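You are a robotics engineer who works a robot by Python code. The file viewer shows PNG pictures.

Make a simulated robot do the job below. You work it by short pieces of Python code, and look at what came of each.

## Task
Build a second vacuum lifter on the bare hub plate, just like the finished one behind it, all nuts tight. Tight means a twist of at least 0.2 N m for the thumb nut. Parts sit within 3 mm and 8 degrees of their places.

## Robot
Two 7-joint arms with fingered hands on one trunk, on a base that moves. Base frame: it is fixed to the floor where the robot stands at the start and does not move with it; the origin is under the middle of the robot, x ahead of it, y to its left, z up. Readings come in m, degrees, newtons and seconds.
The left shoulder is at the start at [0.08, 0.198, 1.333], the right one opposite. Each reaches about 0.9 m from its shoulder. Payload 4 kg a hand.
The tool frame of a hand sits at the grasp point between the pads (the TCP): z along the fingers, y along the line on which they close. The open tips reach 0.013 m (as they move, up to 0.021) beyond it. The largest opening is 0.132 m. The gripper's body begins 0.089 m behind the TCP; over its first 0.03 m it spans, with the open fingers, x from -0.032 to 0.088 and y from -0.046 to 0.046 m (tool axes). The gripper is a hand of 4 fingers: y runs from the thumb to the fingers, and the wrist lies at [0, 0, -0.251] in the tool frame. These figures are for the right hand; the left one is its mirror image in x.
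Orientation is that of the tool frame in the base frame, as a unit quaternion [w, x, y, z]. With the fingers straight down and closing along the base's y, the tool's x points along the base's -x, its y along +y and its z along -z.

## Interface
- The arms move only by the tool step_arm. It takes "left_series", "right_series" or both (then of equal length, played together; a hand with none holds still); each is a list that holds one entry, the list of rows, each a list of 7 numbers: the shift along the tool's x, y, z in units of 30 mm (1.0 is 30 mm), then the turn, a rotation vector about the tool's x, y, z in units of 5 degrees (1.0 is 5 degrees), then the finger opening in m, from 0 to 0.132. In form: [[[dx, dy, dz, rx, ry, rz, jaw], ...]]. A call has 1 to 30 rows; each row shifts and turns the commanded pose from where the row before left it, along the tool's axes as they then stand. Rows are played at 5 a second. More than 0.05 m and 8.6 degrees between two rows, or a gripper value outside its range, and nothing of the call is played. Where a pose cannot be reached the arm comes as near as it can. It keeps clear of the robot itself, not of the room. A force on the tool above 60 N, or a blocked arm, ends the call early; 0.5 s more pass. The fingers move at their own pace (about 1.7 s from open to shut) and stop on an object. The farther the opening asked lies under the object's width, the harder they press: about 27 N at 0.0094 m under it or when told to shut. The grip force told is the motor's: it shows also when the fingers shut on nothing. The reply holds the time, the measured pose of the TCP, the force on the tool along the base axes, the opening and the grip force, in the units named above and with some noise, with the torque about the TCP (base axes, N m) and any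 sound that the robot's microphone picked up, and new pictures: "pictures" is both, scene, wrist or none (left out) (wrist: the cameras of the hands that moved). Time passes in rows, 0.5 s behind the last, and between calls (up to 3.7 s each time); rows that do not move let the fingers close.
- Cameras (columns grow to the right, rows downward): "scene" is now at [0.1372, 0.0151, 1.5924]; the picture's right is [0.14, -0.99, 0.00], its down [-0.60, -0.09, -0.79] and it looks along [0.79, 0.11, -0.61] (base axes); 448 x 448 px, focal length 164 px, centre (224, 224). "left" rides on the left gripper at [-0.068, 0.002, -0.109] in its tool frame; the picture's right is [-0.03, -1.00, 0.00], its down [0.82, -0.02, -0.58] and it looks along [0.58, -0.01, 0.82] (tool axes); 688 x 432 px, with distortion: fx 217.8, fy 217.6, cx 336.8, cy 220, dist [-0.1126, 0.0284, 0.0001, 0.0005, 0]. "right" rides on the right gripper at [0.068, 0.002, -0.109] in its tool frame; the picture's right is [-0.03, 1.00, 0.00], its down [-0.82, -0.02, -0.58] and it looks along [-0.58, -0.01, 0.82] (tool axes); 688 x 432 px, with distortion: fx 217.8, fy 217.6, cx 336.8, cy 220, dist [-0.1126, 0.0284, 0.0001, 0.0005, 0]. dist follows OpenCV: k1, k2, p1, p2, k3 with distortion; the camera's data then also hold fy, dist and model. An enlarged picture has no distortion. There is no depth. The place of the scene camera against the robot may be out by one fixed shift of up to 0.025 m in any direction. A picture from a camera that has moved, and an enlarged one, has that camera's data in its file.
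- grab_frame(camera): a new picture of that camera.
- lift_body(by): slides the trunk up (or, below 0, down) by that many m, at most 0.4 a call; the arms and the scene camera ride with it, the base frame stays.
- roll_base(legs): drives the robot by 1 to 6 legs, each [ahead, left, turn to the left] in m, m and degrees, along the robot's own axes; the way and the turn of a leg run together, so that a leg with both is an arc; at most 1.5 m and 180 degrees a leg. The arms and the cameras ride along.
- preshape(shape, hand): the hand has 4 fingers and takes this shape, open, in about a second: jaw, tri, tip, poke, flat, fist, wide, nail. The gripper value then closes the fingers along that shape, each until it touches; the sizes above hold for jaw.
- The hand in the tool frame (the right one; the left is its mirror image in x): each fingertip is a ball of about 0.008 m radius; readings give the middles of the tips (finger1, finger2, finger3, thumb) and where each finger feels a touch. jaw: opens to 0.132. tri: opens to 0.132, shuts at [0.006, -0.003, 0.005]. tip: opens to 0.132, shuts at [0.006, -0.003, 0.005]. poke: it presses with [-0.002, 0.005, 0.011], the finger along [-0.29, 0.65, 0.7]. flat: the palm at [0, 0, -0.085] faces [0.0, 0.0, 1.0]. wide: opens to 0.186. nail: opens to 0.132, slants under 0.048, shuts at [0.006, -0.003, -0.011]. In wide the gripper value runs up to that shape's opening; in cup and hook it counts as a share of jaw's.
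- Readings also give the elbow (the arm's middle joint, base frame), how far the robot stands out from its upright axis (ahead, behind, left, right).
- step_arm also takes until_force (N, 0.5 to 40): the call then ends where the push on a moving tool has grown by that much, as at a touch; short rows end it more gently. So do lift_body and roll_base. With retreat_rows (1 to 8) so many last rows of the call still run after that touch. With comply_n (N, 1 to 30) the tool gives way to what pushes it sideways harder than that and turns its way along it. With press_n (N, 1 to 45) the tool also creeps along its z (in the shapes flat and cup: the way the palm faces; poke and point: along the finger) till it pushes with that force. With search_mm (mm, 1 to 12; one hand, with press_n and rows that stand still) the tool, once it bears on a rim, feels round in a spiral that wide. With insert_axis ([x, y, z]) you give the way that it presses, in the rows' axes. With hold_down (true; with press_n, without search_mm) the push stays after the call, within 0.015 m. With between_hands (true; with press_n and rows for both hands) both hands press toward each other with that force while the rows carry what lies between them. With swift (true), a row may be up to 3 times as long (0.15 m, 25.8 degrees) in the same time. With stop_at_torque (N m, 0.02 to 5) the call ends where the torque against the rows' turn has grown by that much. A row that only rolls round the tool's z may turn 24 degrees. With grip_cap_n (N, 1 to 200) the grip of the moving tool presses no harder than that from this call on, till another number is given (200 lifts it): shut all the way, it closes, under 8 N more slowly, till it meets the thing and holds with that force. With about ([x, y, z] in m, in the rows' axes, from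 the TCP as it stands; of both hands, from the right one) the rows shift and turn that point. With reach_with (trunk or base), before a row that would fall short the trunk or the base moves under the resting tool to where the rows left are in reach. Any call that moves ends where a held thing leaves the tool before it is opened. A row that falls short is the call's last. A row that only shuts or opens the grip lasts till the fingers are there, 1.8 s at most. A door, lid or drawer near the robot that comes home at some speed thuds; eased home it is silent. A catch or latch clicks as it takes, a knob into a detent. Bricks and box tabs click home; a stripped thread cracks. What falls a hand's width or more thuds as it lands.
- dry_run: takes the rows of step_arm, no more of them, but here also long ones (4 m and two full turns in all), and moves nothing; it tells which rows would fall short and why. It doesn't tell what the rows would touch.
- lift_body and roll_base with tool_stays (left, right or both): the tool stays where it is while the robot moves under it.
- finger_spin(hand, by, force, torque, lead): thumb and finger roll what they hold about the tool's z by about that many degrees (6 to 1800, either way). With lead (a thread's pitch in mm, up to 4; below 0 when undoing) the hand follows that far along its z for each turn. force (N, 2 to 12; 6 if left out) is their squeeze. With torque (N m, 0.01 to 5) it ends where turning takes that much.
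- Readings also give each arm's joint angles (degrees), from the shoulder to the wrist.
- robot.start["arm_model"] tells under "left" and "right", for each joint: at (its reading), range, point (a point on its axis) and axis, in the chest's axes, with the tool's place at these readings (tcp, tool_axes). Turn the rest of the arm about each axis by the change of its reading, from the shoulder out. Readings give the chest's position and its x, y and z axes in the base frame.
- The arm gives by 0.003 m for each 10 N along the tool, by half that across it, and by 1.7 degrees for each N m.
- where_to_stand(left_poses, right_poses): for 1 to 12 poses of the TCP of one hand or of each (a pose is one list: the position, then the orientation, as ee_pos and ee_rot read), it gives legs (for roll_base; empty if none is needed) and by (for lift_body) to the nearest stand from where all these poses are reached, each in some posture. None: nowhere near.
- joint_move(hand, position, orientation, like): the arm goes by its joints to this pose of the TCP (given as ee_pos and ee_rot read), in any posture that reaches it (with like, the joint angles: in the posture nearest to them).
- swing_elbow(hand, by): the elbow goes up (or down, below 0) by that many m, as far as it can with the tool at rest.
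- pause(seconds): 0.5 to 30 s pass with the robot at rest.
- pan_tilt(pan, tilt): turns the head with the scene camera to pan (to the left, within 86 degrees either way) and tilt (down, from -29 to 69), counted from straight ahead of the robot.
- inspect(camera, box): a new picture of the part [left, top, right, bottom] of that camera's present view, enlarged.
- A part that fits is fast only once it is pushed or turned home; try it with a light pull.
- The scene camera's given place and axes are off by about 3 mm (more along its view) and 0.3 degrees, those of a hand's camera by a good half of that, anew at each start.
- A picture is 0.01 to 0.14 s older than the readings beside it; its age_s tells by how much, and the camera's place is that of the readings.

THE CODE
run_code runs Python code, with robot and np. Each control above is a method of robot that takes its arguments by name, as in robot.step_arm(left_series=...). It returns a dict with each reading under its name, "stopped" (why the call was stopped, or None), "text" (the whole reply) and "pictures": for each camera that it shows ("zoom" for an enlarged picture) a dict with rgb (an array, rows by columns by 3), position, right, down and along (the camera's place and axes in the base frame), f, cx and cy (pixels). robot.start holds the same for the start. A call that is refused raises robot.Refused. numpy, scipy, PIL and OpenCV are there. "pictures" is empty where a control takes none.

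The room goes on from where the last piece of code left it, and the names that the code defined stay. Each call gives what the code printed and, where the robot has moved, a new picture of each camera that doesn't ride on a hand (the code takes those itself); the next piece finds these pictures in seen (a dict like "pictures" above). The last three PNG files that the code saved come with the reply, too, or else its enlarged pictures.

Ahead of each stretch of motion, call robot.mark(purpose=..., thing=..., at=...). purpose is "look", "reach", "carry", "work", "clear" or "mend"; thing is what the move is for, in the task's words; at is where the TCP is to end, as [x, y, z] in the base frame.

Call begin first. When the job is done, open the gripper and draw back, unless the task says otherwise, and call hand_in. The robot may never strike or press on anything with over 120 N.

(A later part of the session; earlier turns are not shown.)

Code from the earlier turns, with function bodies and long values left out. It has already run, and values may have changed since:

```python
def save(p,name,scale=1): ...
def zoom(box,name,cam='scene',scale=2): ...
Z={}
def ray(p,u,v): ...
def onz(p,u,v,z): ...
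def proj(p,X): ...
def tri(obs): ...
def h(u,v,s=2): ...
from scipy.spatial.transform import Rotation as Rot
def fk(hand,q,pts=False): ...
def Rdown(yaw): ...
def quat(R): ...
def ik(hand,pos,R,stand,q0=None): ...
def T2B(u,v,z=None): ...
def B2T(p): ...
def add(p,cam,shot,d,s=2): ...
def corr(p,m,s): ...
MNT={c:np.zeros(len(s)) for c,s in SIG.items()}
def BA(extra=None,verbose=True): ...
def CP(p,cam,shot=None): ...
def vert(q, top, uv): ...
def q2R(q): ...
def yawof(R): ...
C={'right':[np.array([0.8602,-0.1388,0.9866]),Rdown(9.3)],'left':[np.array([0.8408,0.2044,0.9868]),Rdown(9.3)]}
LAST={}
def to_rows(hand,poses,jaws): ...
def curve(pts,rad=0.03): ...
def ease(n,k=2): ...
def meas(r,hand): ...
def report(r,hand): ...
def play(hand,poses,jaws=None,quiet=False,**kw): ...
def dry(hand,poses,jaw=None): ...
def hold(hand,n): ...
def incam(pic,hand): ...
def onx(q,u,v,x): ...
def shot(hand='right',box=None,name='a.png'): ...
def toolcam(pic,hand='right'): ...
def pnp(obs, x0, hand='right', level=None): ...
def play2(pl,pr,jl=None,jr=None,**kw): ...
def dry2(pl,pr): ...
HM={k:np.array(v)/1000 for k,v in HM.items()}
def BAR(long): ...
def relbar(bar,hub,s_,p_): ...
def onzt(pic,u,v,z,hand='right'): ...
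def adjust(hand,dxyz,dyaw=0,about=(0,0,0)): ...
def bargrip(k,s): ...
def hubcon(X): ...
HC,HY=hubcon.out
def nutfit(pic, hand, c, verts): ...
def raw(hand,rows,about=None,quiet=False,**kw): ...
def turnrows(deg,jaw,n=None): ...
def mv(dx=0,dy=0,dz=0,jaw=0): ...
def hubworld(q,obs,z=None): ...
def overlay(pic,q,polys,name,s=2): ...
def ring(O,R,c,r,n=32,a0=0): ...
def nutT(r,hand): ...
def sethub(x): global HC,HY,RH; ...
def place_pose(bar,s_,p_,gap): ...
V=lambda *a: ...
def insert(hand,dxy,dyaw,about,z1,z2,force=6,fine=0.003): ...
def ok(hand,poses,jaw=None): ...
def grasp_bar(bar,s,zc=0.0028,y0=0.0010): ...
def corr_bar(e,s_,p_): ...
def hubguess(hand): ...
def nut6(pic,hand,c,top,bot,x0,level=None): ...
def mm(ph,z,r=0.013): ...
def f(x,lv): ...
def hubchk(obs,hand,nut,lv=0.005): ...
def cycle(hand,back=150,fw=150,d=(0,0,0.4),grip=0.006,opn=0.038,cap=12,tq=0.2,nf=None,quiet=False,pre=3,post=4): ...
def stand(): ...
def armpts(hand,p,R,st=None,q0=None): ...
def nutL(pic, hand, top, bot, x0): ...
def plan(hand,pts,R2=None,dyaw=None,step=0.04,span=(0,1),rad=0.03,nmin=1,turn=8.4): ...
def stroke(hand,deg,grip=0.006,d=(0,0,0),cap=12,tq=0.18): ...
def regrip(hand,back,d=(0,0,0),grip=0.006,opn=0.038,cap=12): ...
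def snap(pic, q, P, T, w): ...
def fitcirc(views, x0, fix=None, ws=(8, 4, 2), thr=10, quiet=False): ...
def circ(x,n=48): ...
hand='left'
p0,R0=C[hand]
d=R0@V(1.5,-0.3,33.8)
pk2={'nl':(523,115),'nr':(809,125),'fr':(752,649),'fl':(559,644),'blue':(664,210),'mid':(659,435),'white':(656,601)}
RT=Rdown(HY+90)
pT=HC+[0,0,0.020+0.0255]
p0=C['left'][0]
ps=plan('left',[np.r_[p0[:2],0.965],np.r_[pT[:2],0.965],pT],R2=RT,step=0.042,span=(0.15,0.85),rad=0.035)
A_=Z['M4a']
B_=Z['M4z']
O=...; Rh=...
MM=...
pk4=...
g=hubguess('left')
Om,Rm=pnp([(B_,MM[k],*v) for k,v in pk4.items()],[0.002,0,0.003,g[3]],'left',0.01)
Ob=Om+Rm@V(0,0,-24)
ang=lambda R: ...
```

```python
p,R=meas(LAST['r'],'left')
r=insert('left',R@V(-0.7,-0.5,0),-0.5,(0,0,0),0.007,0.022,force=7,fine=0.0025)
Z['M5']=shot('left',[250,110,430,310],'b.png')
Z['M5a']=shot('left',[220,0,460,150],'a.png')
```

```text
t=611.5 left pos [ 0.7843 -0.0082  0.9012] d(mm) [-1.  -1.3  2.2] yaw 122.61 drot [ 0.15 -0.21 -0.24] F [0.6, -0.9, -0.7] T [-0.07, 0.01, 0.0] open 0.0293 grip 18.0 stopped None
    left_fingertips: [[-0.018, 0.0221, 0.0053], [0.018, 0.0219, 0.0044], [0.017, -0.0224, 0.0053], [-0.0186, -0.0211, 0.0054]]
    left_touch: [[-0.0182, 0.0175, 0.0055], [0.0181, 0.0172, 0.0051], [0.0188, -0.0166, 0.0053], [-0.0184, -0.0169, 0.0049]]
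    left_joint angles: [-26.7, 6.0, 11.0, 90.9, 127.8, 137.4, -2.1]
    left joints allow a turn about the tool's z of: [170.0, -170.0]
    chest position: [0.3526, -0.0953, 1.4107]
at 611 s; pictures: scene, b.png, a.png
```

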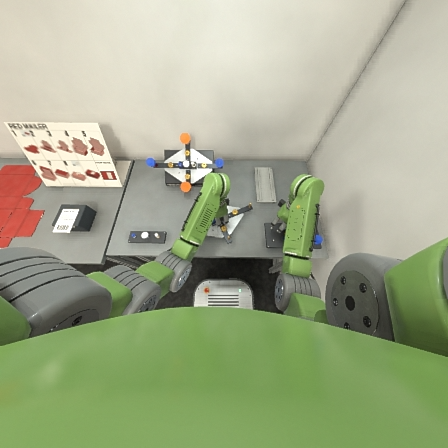

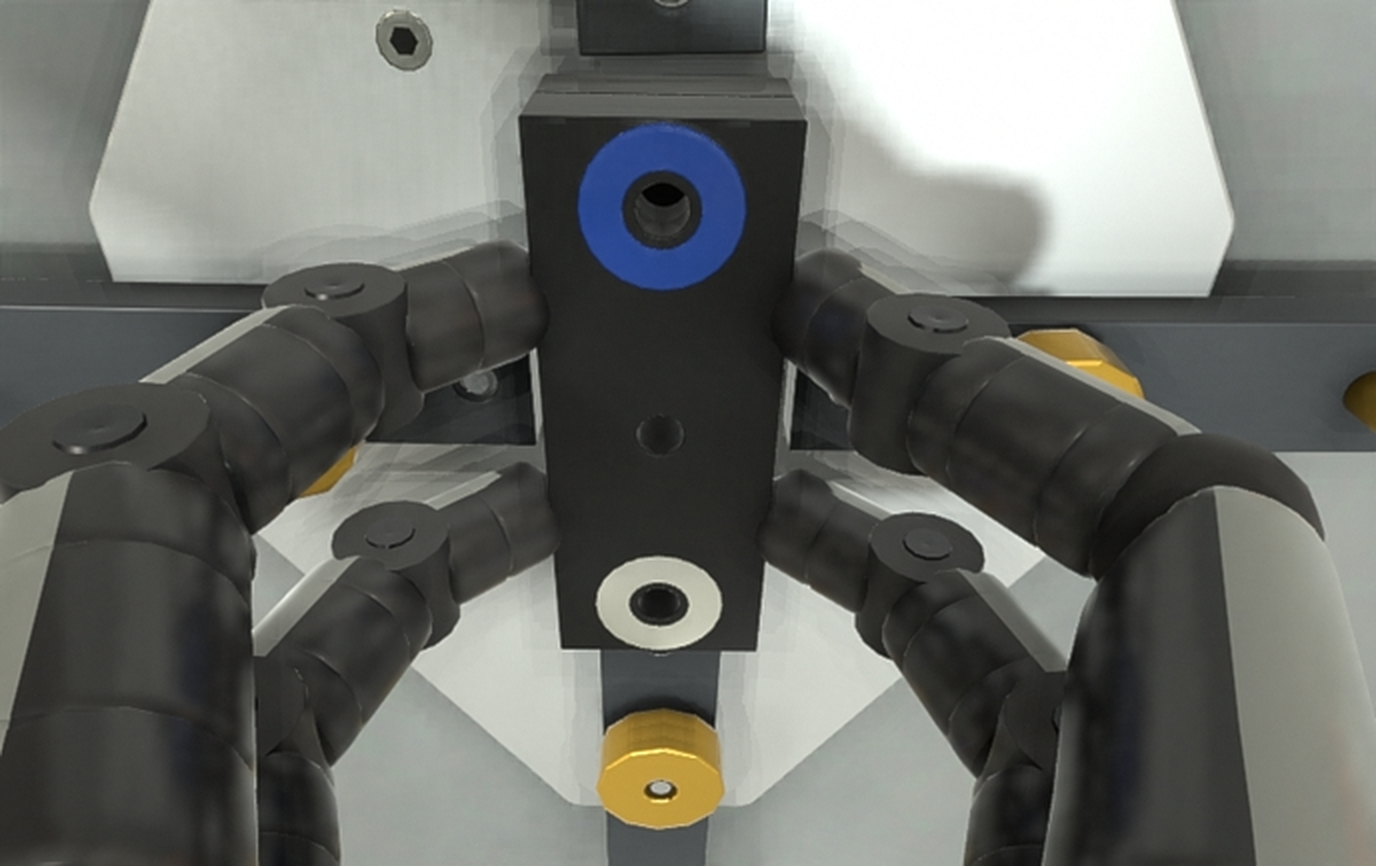

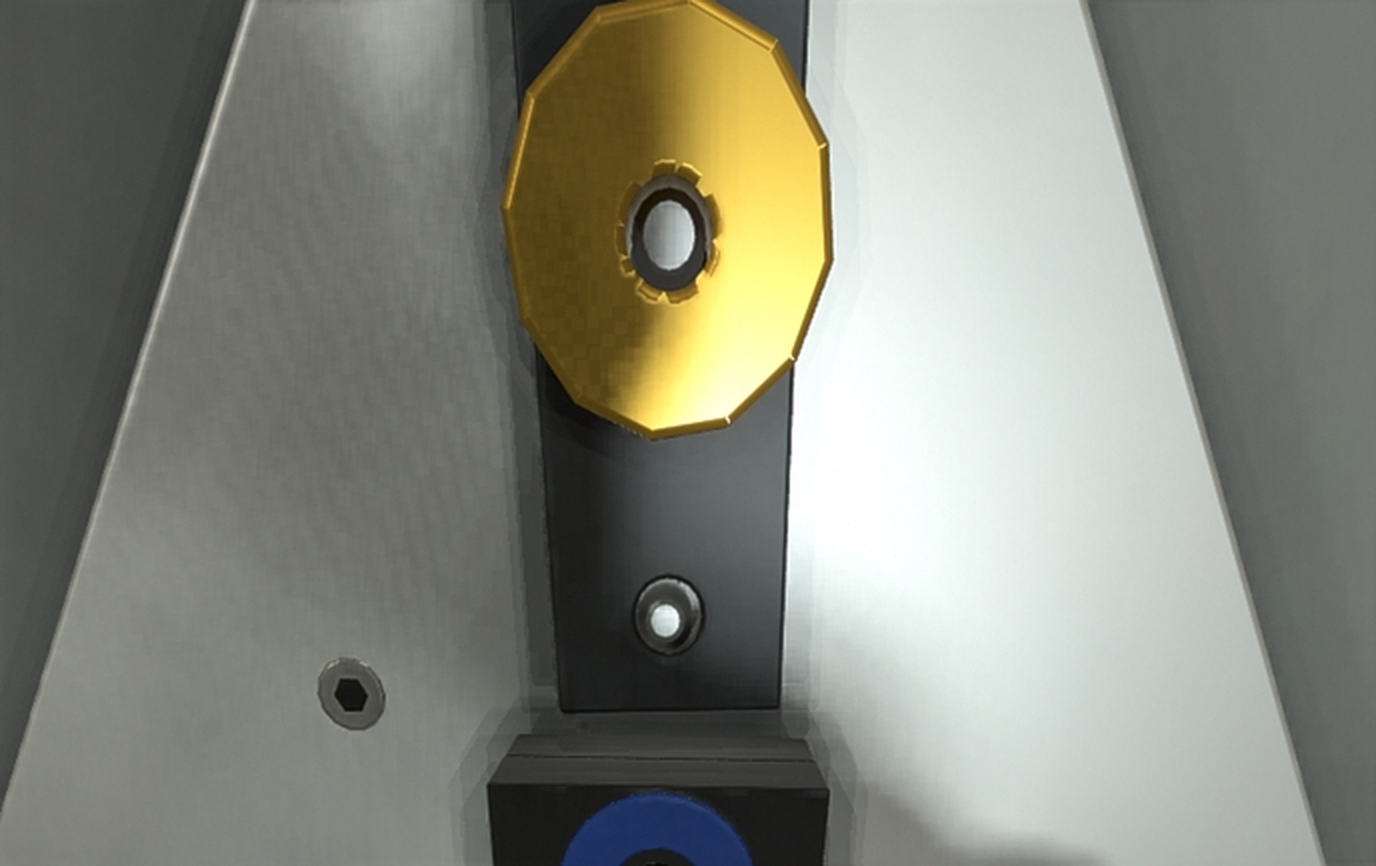

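```python
p0,R0=C['left']
robot.mark(purpose='work',thing='manifold block',at=[float(x) for x in p0])
r=play('left',[(p0-[0,0,0.0015*(i+1)],R0) for i in range(5)],0.018,until_force=16,grip_cap_n=26)
if r['stopped']: C['left']=[np.r_[p0[:2],r['left_ee_pos'][2]],R0]
Z['M6']=shot('left',[250,110,430,310],'b.png')
Z['M6a']=shot('left',[220,0,460,150],'a.png')
```

```text
t=612.7 left pos [ 0.7852 -0.0078  0.898 ] d(mm) [-0.1 -0.9  6.5] yaw 122.51 drot [ 0.04 -0.41 -0.34] F [-0.5, -1.2, 12.4] T [-0.01, 0.05, -0.06] open 0.0301 grip 26.2 stopped None
    left_fingertips: [[-0.0187, 0.0214, 0.0034], [0.0176, 0.0204, 0.0048], [0.0178, -0.0222, 0.0045], [-0.0176, -0.0209, 0.0037]]
    left_touch: [[-0.0183, 0.0172, 0.0049], [0.0172, 0.0163, 0.0055], [0.0174, -0.0166, 0.0044], [-0.0184, -0.0161, 0.0038]]
    left_joint angles: [-26.5, 6.3, 10.6, 90.5, 128.7, 136.2, -1.4]
    left joints allow a turn about the tool's z of: [180.0, -170.0]
    chest position: [0.3499, -0.0956, 1.4103]
at 613 s; pictures: scene, b.png, a.png
```

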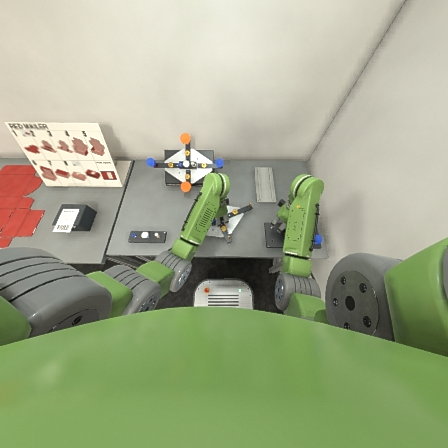

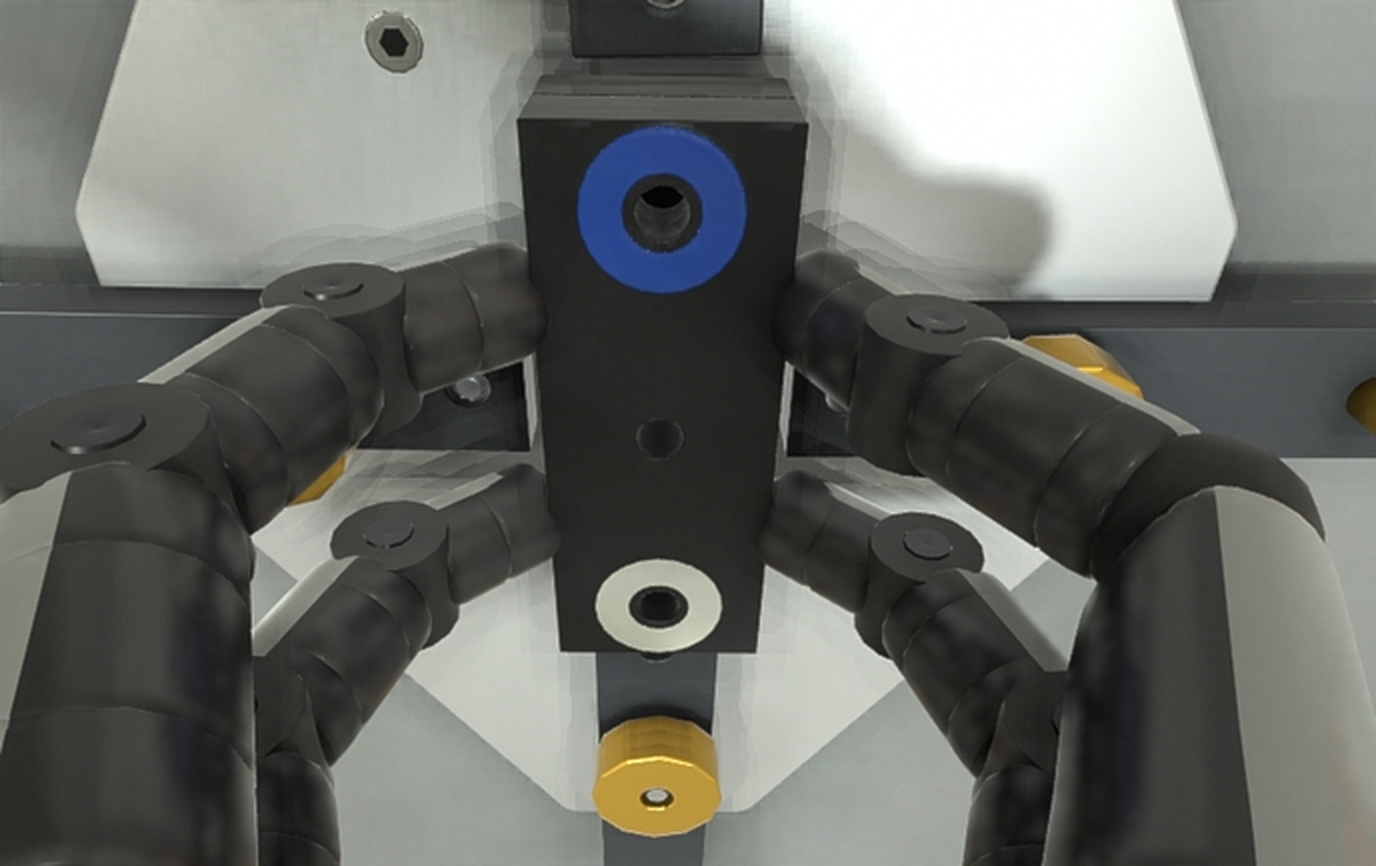

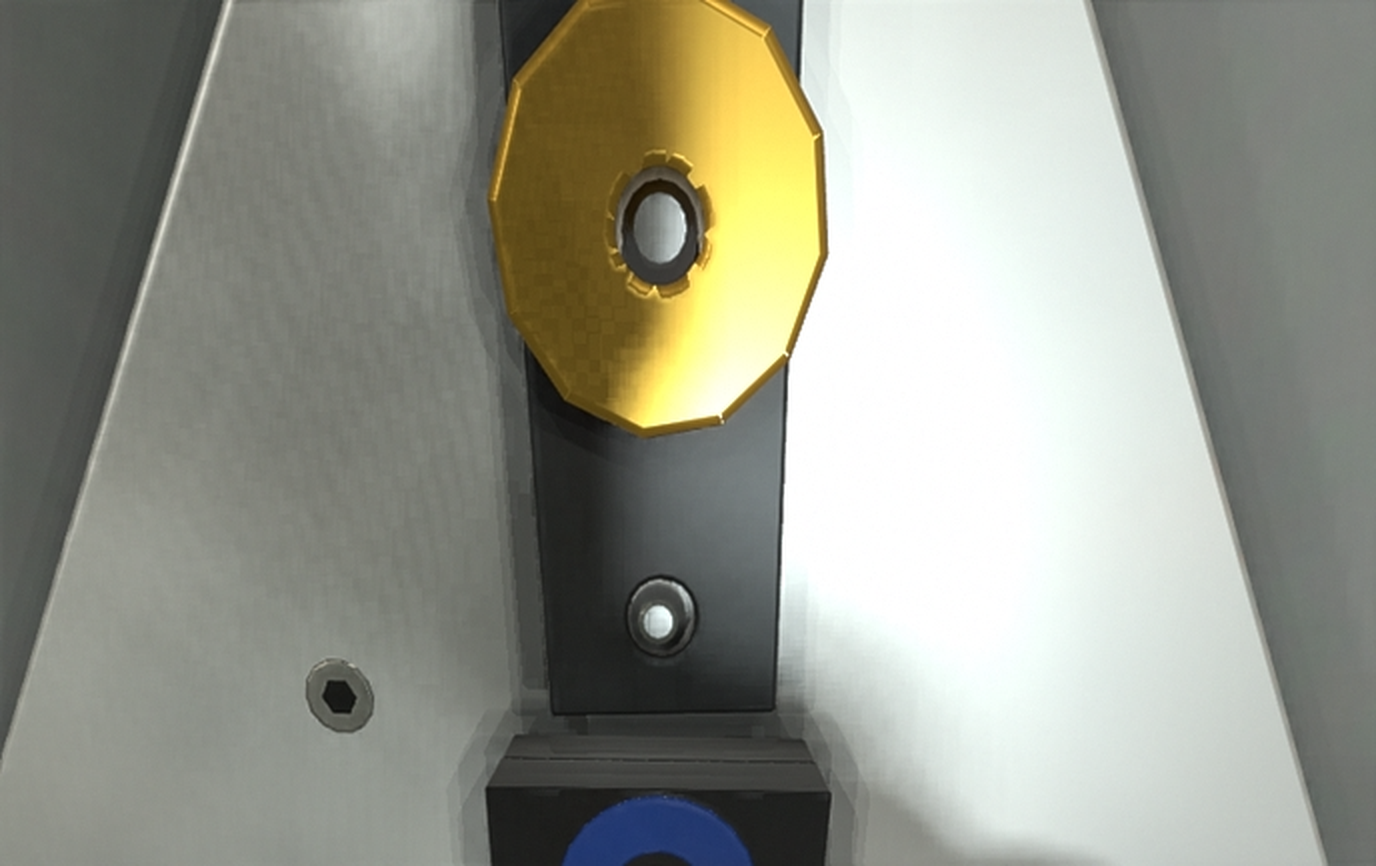

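```python
A_=Z['M6a']; B_=Z['M6']
O,Rh=hubchk([(A_,HM['sL'],660,228),(A_,HM['pL'],657,622),(A_,HM['scrF'],340,695),(B_,HM['sR'],657,796),(B_,HM['scrF'],394,41),(B_,HM['pF'],470,388)],'left',(0,0),0.003)
pk6={'nl':(517,118),'nr':(809,123),'fr':(756,653),'fl':(561,651),'blue':(662,211),'mid':(659,438),'white':(658,606),'bl':(541,75),'br':(786,79)}
Om,Rm=pnp([(B_,MM[k],*v) for k,v in pk6.items()],[0.002,0,0.003,-89.5],'left',0.01)
print('block bottom in hub frame',Rh.T@(Om+Rm@V(0,0,-24)-O)*1000,np.degrees(Rot.from_matrix(Rh.T@Rm).as_rotvec()))
Z['S18']=zoom([122,215,172,260],'c.png')
```

```text
pnp [ 1.78  0.87 23.14] yaw,tilt [-89.37  -0.04  -0.03] rms 0.5
stud at bar top [ 1.79  0.86 13.14] hub world [ 0.7856 -0.0098  0.8749] 33.15
pnp [1.86 0.6  1.07] yaw,tilt [-89.38  -0.3    0.  ] rms 0.28
block bottom in hub frame [ 0.1416 -0.0841 -1.9253] [-0.0302  0.2602 -0.0096]
at 613 s; pictures: c.png
```

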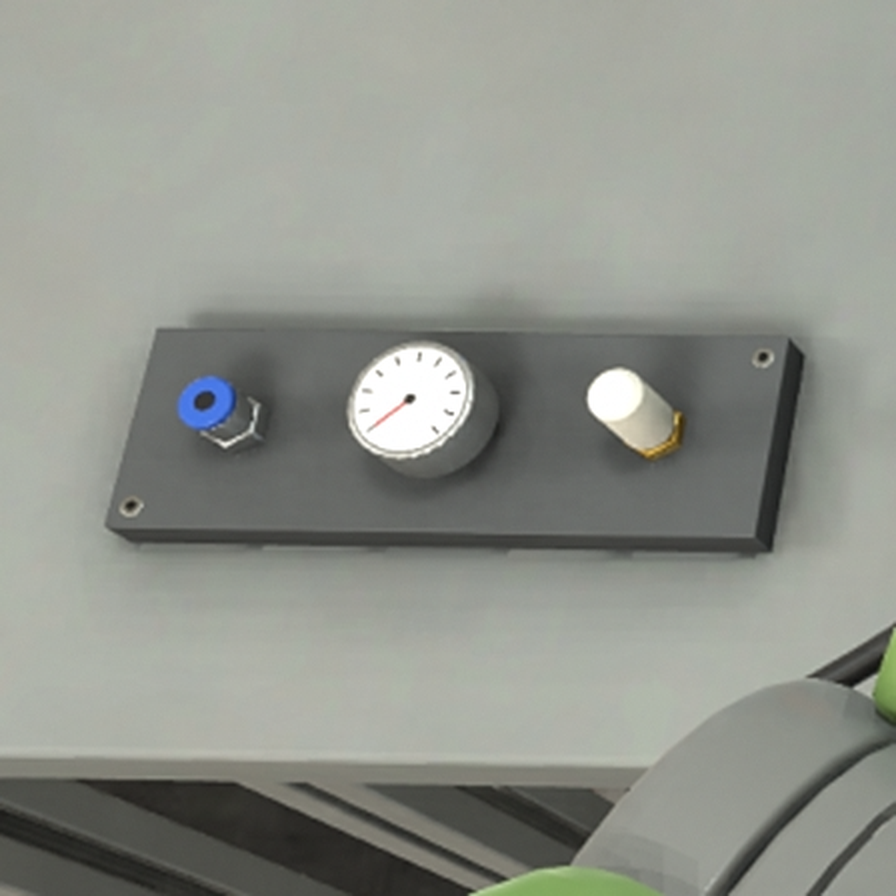

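```python
q18=CP(Z['S18'],'scene'); qf=CP(Z['F1'],'left'); qm=CP(Z['M1f'],'left'); q17=CP(Z['S17'],'scene')
G,e=tri([(q18,*h(410,398)),(qf,*h(479,264)),(qm,*h(555,388))]); print('gauge',G,e)
S_,e=tri([(q18,*h(614,394)),(qf,*h(843,717)),(qm,*h(876,728))]); print('silencer',S_,e)
sc,e=tri([(q18,*h(763,357)),(qf,*h(1174,733)),(qm,*h(1153,505))]); print('screw',sc,e)
for nm,q in (('F1',qf),('M1f',qm),('S18',q18)):
    print(nm,end=' '); x=fitcirc([(Z[nm],q,None)],np.r_[G,0.0165],fix={2:1e-5},ws=(5,3,2))
print('push-in',onz(q18,*h(205,401),0.8944)); fitcirc([(Z['S18'],q18,None)],np.r_[onz(q18,*h(205,401),0.8944),0.007],fix={2:1e-5},ws=(4,2))
# dial directions
for nm,q,c,t0,t1 in (('F1',qf,(479,264),(355,230),(510,398)),('M1f',qm,(555,388),(420,370),(541,469)),('S18',q18,(410,398),(369,430),(438,433))):
    c_=onz(q,*h(*c),G[2]); print(nm,[np.degrees(np.arctan2(*(onz(q,*h(*t),G[2])-c_)[[1,0]])).round(1) for t in (t0,t1)])
print('gauge bottom edge',vert(qm,G+0.0167*(qm['position']-G)*[1,1,0]/np.linalg.norm((qm['position']-G)[:2]),h(578,147)))
a,b=onz(qm,*h(810,712),S_[2]-0.002),onz(qm,*h(943,712),S_[2]-0.002); print('silencer dia',np.linalg.norm(a-b))
for nm,q,pts,z in (('sil hex',qm,[(821,443),(882,421),(943,438)],sc[2]),('push hex',q18,[(262,415),(265,437),(232,453)],sc[2])):
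    P=[onz(q,*h(*t),z) for t in pts]; print(nm,[np.degrees(np.arctan2(*(P[i+1]-P[i])[[1,0]])).round(1) for i in range(2)],[np.linalg.norm(P[i+1]-P[i]).round(4) for i in range(2)])
Z['S19']=zoom([172,151,202,176],'a.png')
```

```text
gauge [0.6464 0.3123 0.899 ] [0.0005333629812013177, 0.0006911185850763462, 0.0005143302971667348]
silencer [0.654  0.2578 0.9061] [0.00032423377507718375, 0.0005862927122042849, 0.00034890665385990167]
screw [0.6793 0.2373 0.8747] [0.0004310318975991093, 0.0004402842670685149, 0.00036615711919492724]
F1 [646.02 311.87 898.99  15.5 ] median px 0.15 n 110
M1f [647.24 313.43 898.99  15.47] median px 0.28 n 110
S18 [646.25 311.87 898.99  15.55] median px 0.22 n 110
push-in [0.6392 0.3671 0.8944]
[638.97 367.15 894.4    6.83] median px 0.04 n 110
F1 [np.float64(143.6), np.float64(-126.7)]
M1f [np.float64(143.8), np.float64(-126.2)]
S18 [np.float64(143.8), np.float64(-127.4)]
gauge bottom edge [0.6547 0.327  0.8836]
silencer dia 0.013901697587515392
sil hex [np.float64(6.4), np.float64(-48.6)] [np.float64(0.0082), np.float64(0.0076)]
push hex [np.float64(-151.8), np.float64(129.0)] [np.float64(0.0065), np.float64(0.0089)]
at 613 s; pictures: a.png
```

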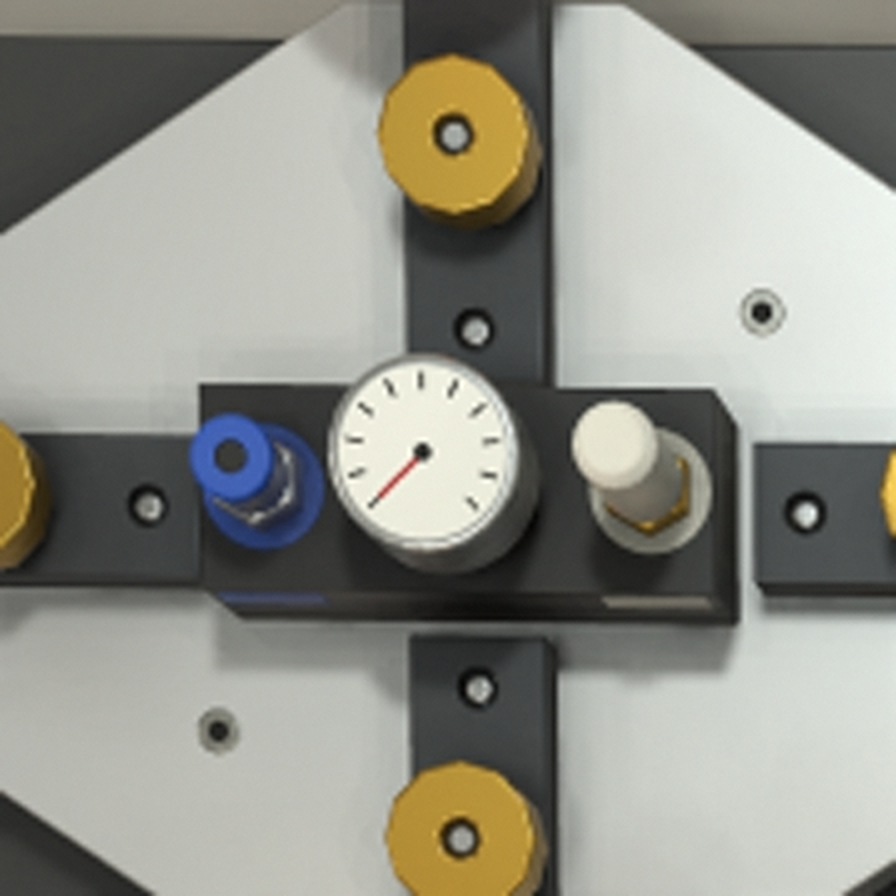

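```python
p0,R0=C['left']
robot.mark(purpose='clear',thing='manifold block',at=[float(x) for x in np.r_[p0[:2],0.95]])
r=play('left',[(p0+[0,0,0.005],R0)]*3,[0.018,0.044,0.044],quiet=True); print(r['left_ee_pos'],r['left_ft_force'],r['left_opening'],r.get('left_touch'))
G=np.array([0.6464,0.3123,0.899]); pT=G+[0,0,0.030]
ps=plan('left',[np.r_[p0[:2],0.958],np.r_[pT[:2],0.958],pT],R2=Rdown(98.6),step=0.045,span=(0.15,0.85),rad=0.028)
if ok('left',ps):
    robot.mark(purpose='reach',thing='gauge',at=[float(x) for x in G])
    r=play('left',ps+[ps[-1]]*2,[0.044]*4+[0.03]*(len(ps)-2))
Z['G1']=shot('left',None,'b.png')
Z['G1z']=shot('left',[285,150,385,230],'a.png')
Z['S20']=zoom([183,185,263,255],'c.png')
```

```text
[0.7851, -0.0064, 0.8977] [1.6, -0.7, -0.2] 0.0445 [None, [0.0142, 0.0324, 0.0137], None, None]
t=617.5 left pos [0.6447 0.3141 0.9295] d(mm) [-1.7  1.8  0.5] yaw 98.44 drot [-0.25  0.06 -0.16] F [0.2, 0.5, -0.5] T [-0.02, 0.01, -0.01] open 0.0284 grip 0.0 stopped None
    left_mean force: [0.26, 0.43, -0.2]
    left_fingertips: [[-0.018, 0.0235, 0.0051], [0.0184, 0.0214, 0.0041], [0.0186, -0.0234, 0.0045], [-0.0184, -0.0228, 0.0047]]
    left_joint angles: [30.1, -22.6, 39.8, 93.3, 123.5, 143.5, -87.4]
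    left joints allow a turn about the tool's z of: [90.0, -270.0]
    chest position: [0.3519, -0.094, 1.4134]
at 618 s; pictures: scene, b.png, a.png, c.png
```

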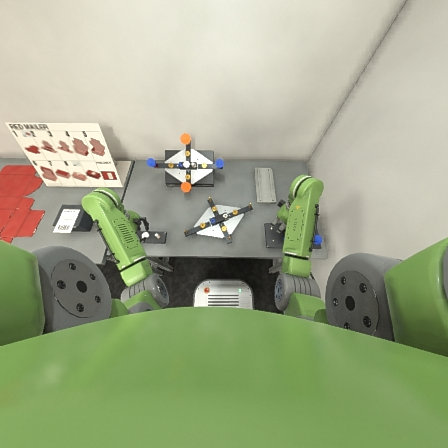

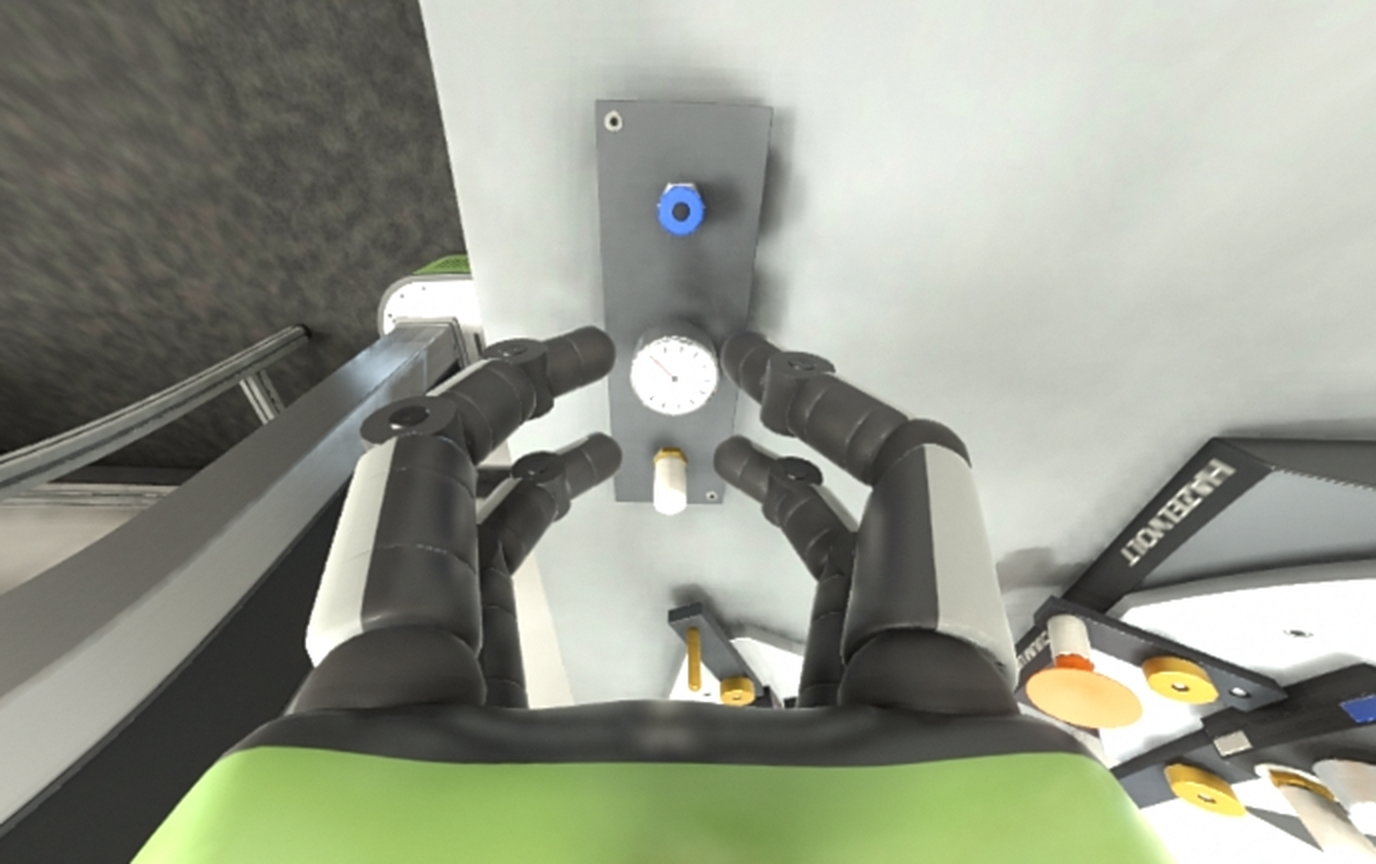

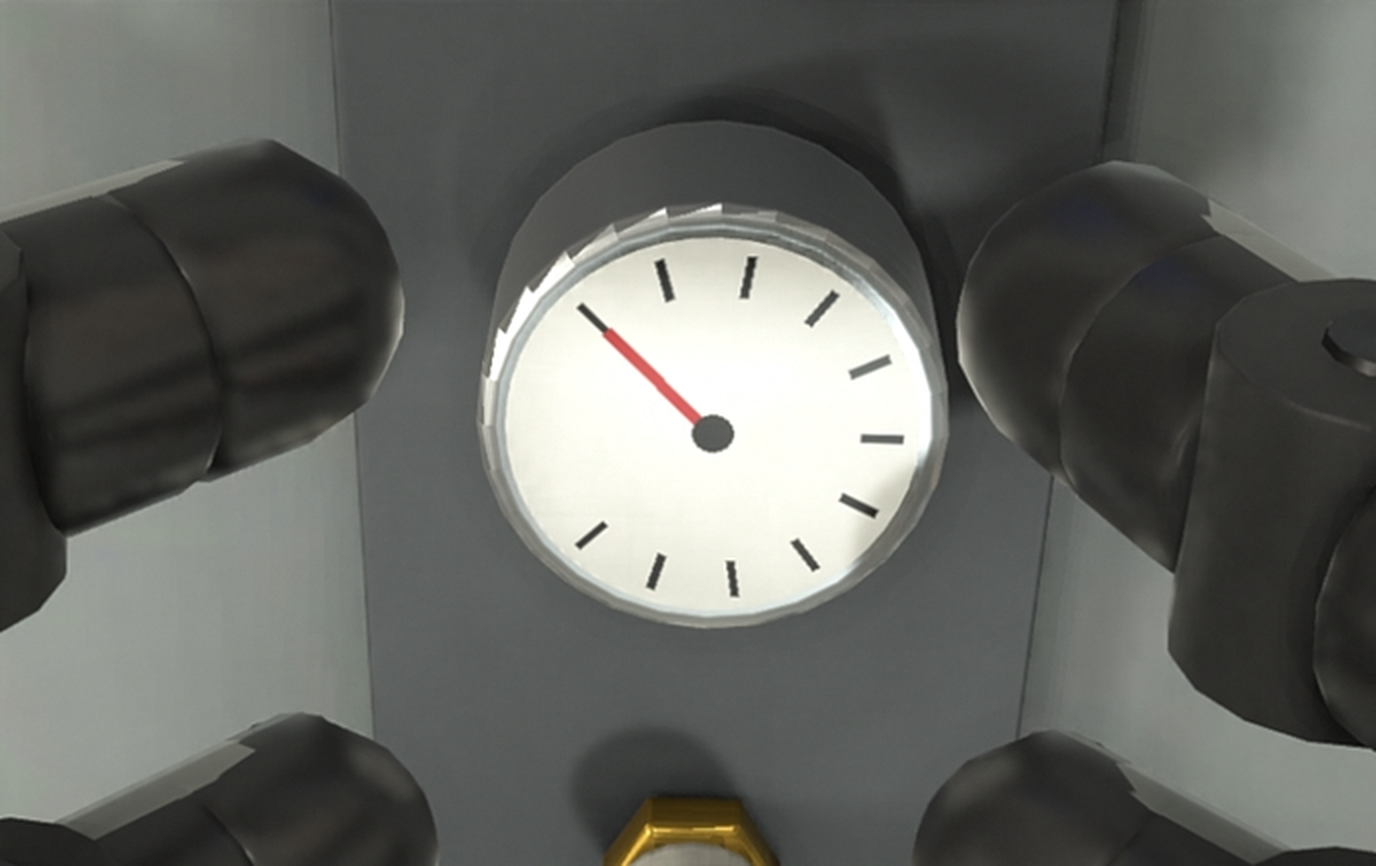

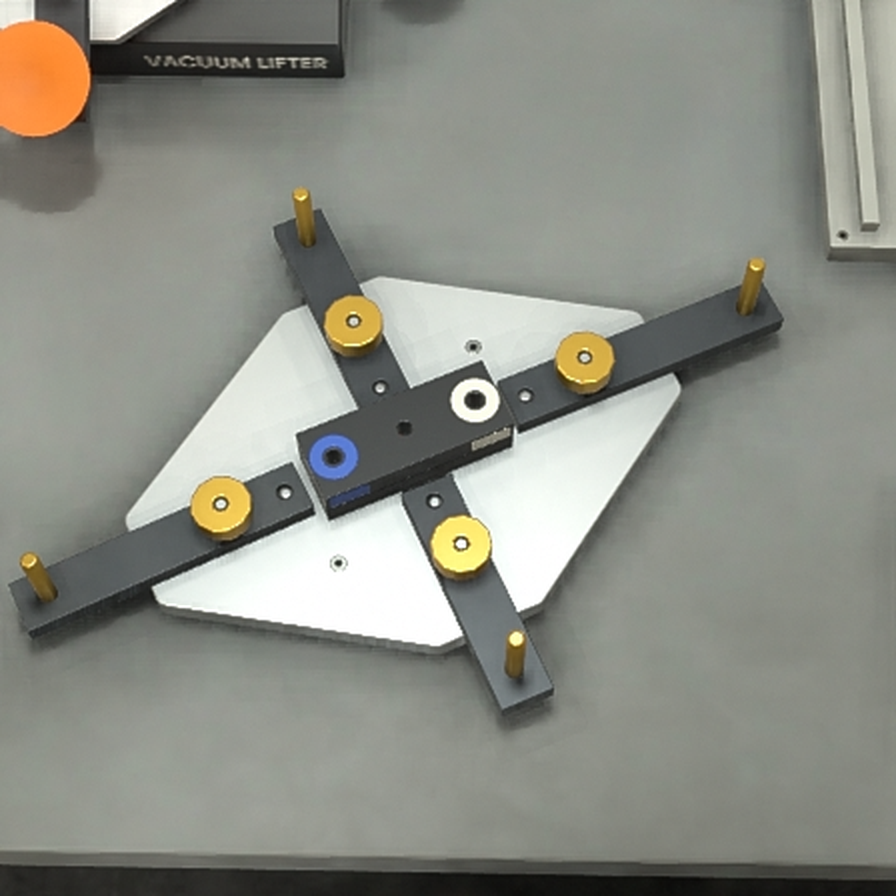

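```python
tk={135:(581,306),108:(660,260),81:(753,256),54:(836,293),27:(890,359),0:(904,439),-27:(876,514),-54:(816,569),-81:(734,597),-108:(651,588),-135:(578,546)}
A_=Z['G1z']; z=0.9295-0.899
c=onzt(A_,713,433,z,'left'); RT_=np.mean([np.linalg.norm(onzt(A_,*v,z,'left')-c) for v in tk.values()]); print(c*1000,RT_)
def dial(pic,tk,x0,level=None):
    return pnp([(pic,np.array([RT_*np.cos(np.radians(a)),RT_*np.sin(np.radians(a)),0]),*v) for a,v in tk.items()],x0,'left',level)
Og,Rg=dial(A_,tk,[*c,-90])
ql=toolcam(A_,'left'); fitcirc([(A_,ql,range(-80,81,3))],np.r_[c+V(0,0,0.5),0.0157],fix={0:1e-5,1:1e-5,2:1e-5},ws=(3,2))
print(vert(ql,c+V(-15.5,0.5,0),h(715,121)))
hand='left'; p0,R0=C[hand]
d=R0@(Og-V(0.3,0.5,-0.5))
ps=[adjust(hand,np.r_[d[:2]*min(1,t*1.5),d[2]*t]) for t in ease(4)]
if np.linalg.norm(d[:2])<0.005 and ok(hand,ps):
    r=play(hand,ps+[ps[-1]],0.028,until_force=4)
    Z['G2']=shot('left',[285,170,385,250],'b.png')
    if not r['stopped']:
        r=play(hand,hold(hand,4),0.0,grip_cap_n=12)
Z['G3']=shot('left',[285,170,385,250],'a.png')
```

```text
[ 3.0423 -1.6979 30.5   ] 0.01281664121002449
pnp [ 3.27 -1.77 30.89] yaw,tilt [-90.7   -1.18   0.42] rms 0.37
[ 3.04 -1.7  31.   15.71] median px 0.02 n 114
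[-0.0125 -0.0013  0.047 ]
t=619.8 left pos [0.6495 0.311  0.8993] d(mm) [0.4 1.3 1.7] yaw 98.44 drot [-0.25  0.06 -0.16] F [0.2, -0.2, 0.1] T [-0.02, 0.03, -0.02] open 0.0269 grip 0.1 stopped None
    left_fingertips: [[-0.0187, 0.0213, 0.0056], [0.0184, 0.0214, 0.0041], [0.018, -0.0225, 0.005], [-0.0187, -0.0225, 0.0047]]
    left_joint angles: [29.0, -19.8, 33.0, 93.1, 129.5, 135.1, -80.1]
    left joints allow a turn about the tool's z of: [100.0, -260.0]
    chest position: [0.3519, -0.0938, 1.4134]
t=621.5 left pos [0.6492 0.3109 0.8996] d(mm) [0.1 1.2 2. ] yaw 98.60 drot [-0.25  0.06 -0.  ] F [-0.4, 0.1, -0.5] T [-0.01, -0.01, 0.01] open 0.0081 grip 8.7 stopped None
    left_mean force: [-0.31, -0.18, 0.12]
    left_fingertips: [[-0.0182, 0.0147, 0.0035], [0.0176, 0.0052, 0.0058], [0.017, -0.0067, 0.0041], [-0.0192, -0.0126, 0.0053]]
    left_touch: [[-0.0147, 0.0103, 0.0044], -, -, [-0.0151, -0.0095, 0.0038]]
    left_joint angles: [29.0, -19.9, 33.1, 93.1, 129.5, 135.3, -80.2]
    left joints allow a turn about the tool's z of: [100.0, -260.0]
    chest position: [0.3518, -0.0937, 1.4134]
at 622 s; pictures: scene, b.png, a.png
```

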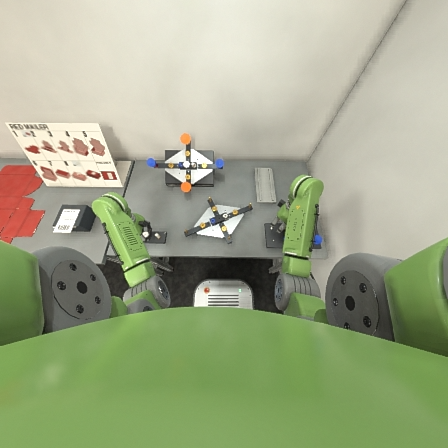

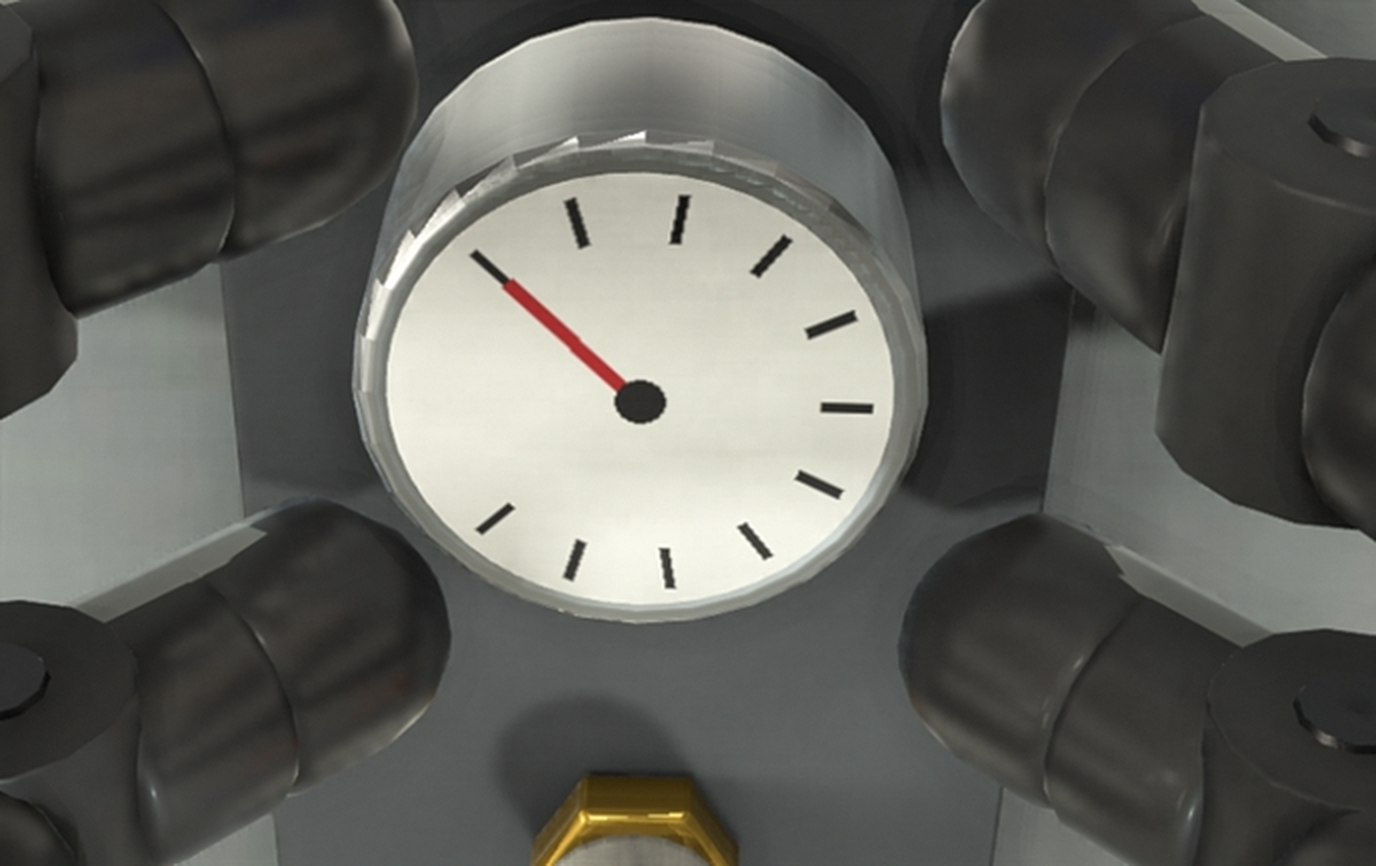

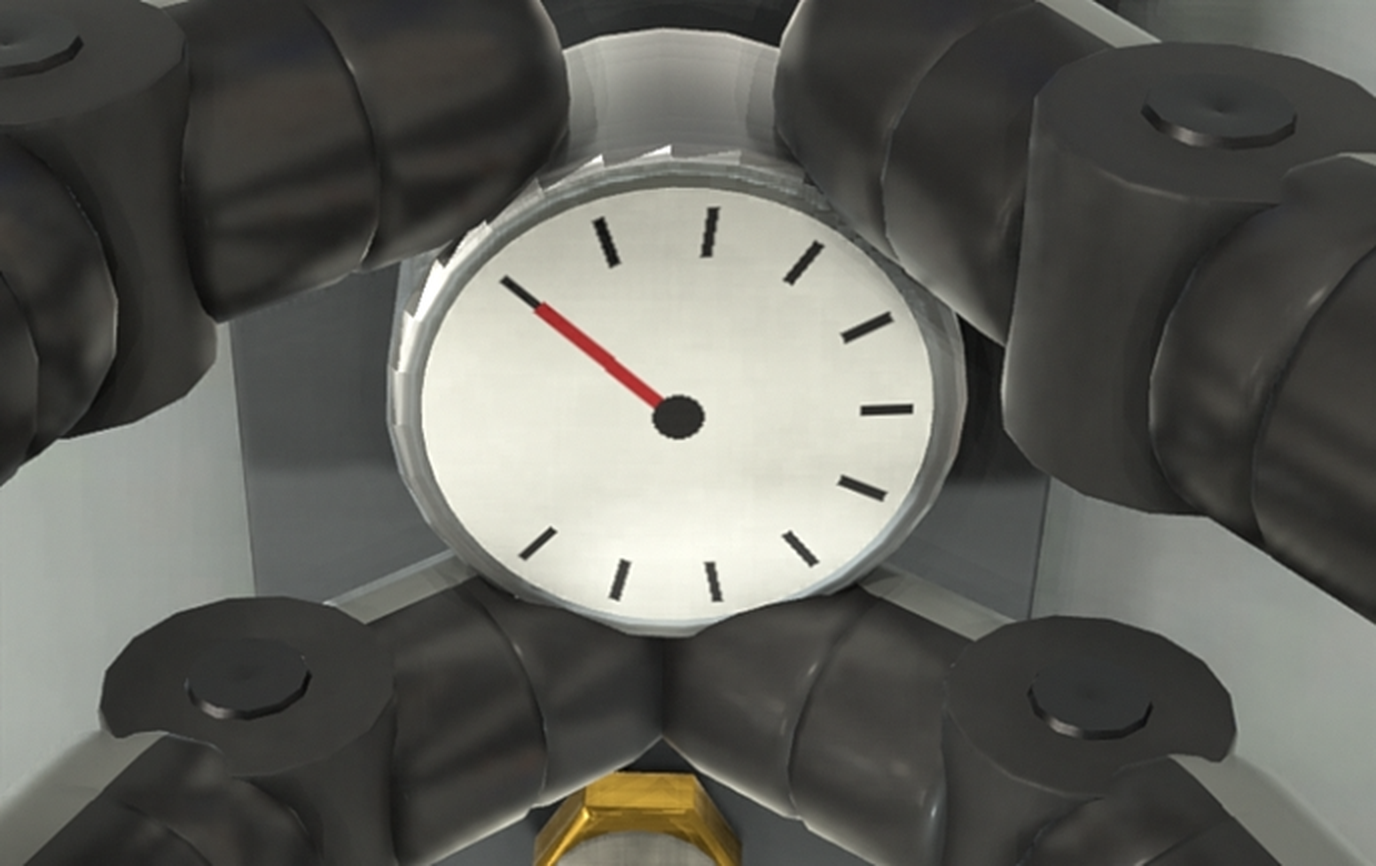

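```python
tk2={135:(473,254),108:(571,199),81:(685,196),54:(789,238),27:(856,316),0:(873,409),-27:(840,494),-54:(770,557),-81:(670,588),-108:(569,579),-135:(479,531)}
tk3={135:(503,279),108:(600,218),81:(714,207),54:(821,243),27:(891,317),0:(913,409),-27:(884,497),-54:(814,565),-81:(716,601),-108:(616,598),-135:(523,556)}
for lv in (None,0.005):
    dial(Z['G2'],tk2,[0,0,0,-90],lv); dial(Z['G3'],tk3,[0,0,0,-90],lv)
```

```text
pnp [-0.96  2.25  0.14] yaw,tilt [-90.64  -0.97  -0.21] rms 0.5
pnp [-0.82  0.12 -1.06] yaw,tilt [-87.91  -3.21  -0.04] rms 0.49
pnp [-0.88  2.25  0.28] yaw,tilt [-90.49  -0.2   -0.03] rms 0.57
pnp [-0.7   0.13 -0.78] yaw,tilt [-87.42  -0.68   0.05] rms 1.16
at 622 s; pictures: none, as the robot has not moved
```

```python
Z['G3w']=shot('left',[265,145,405,275],'b.png')
q=toolcam(Z['G3w'],'left'); T_=np.array(LAST['r']['left_fingertips'])
def ball(q,c,r,n=40):
    d=c-q['position']; d/=np.linalg.norm(d); a=np.cross(d,[0,1,0]); a/=np.linalg.norm(a); b=np.cross(d,a); t=np.arange(n)*2*np.pi/n
    return c+r*(np.cos(t)[:,None]*a+np.sin(t)[:,None]*b)
Og,Rg=dial(Z['G3'],tk3,[0,0,0,-90])
overlay(Z['G3w'],q,[(ball(q,c,0.008),(0,255,0)) for c in T_]+[([np.array(c)],(255,0,0)) for c in LAST['r']['left_touch'] if c is not None]+[(ring(Og,Rg,V(0,0,-5),0.0155),(0,255,255))],'a.png')
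print(MNT)
```

```text
pnp [-0.82  0.12 -1.06] yaw,tilt [-87.91  -3.21  -0.04] rms 0.49
{'scene': array([ 0.0006,  0.0011,  0.001 , -0.0006, -0.0028,  0.0029, -0.0003,
       -0.0103, -0.0178]), 'right': array([-0.0007,  0.0012,  0.0015,  0.0006, -0.0006,  0.0001]), 'left': array([ 0.0021, -0.0006, -0.0006, -0.0003, -0.001 , -0.0037])}
at 622 s; pictures: b.png, a.png
```

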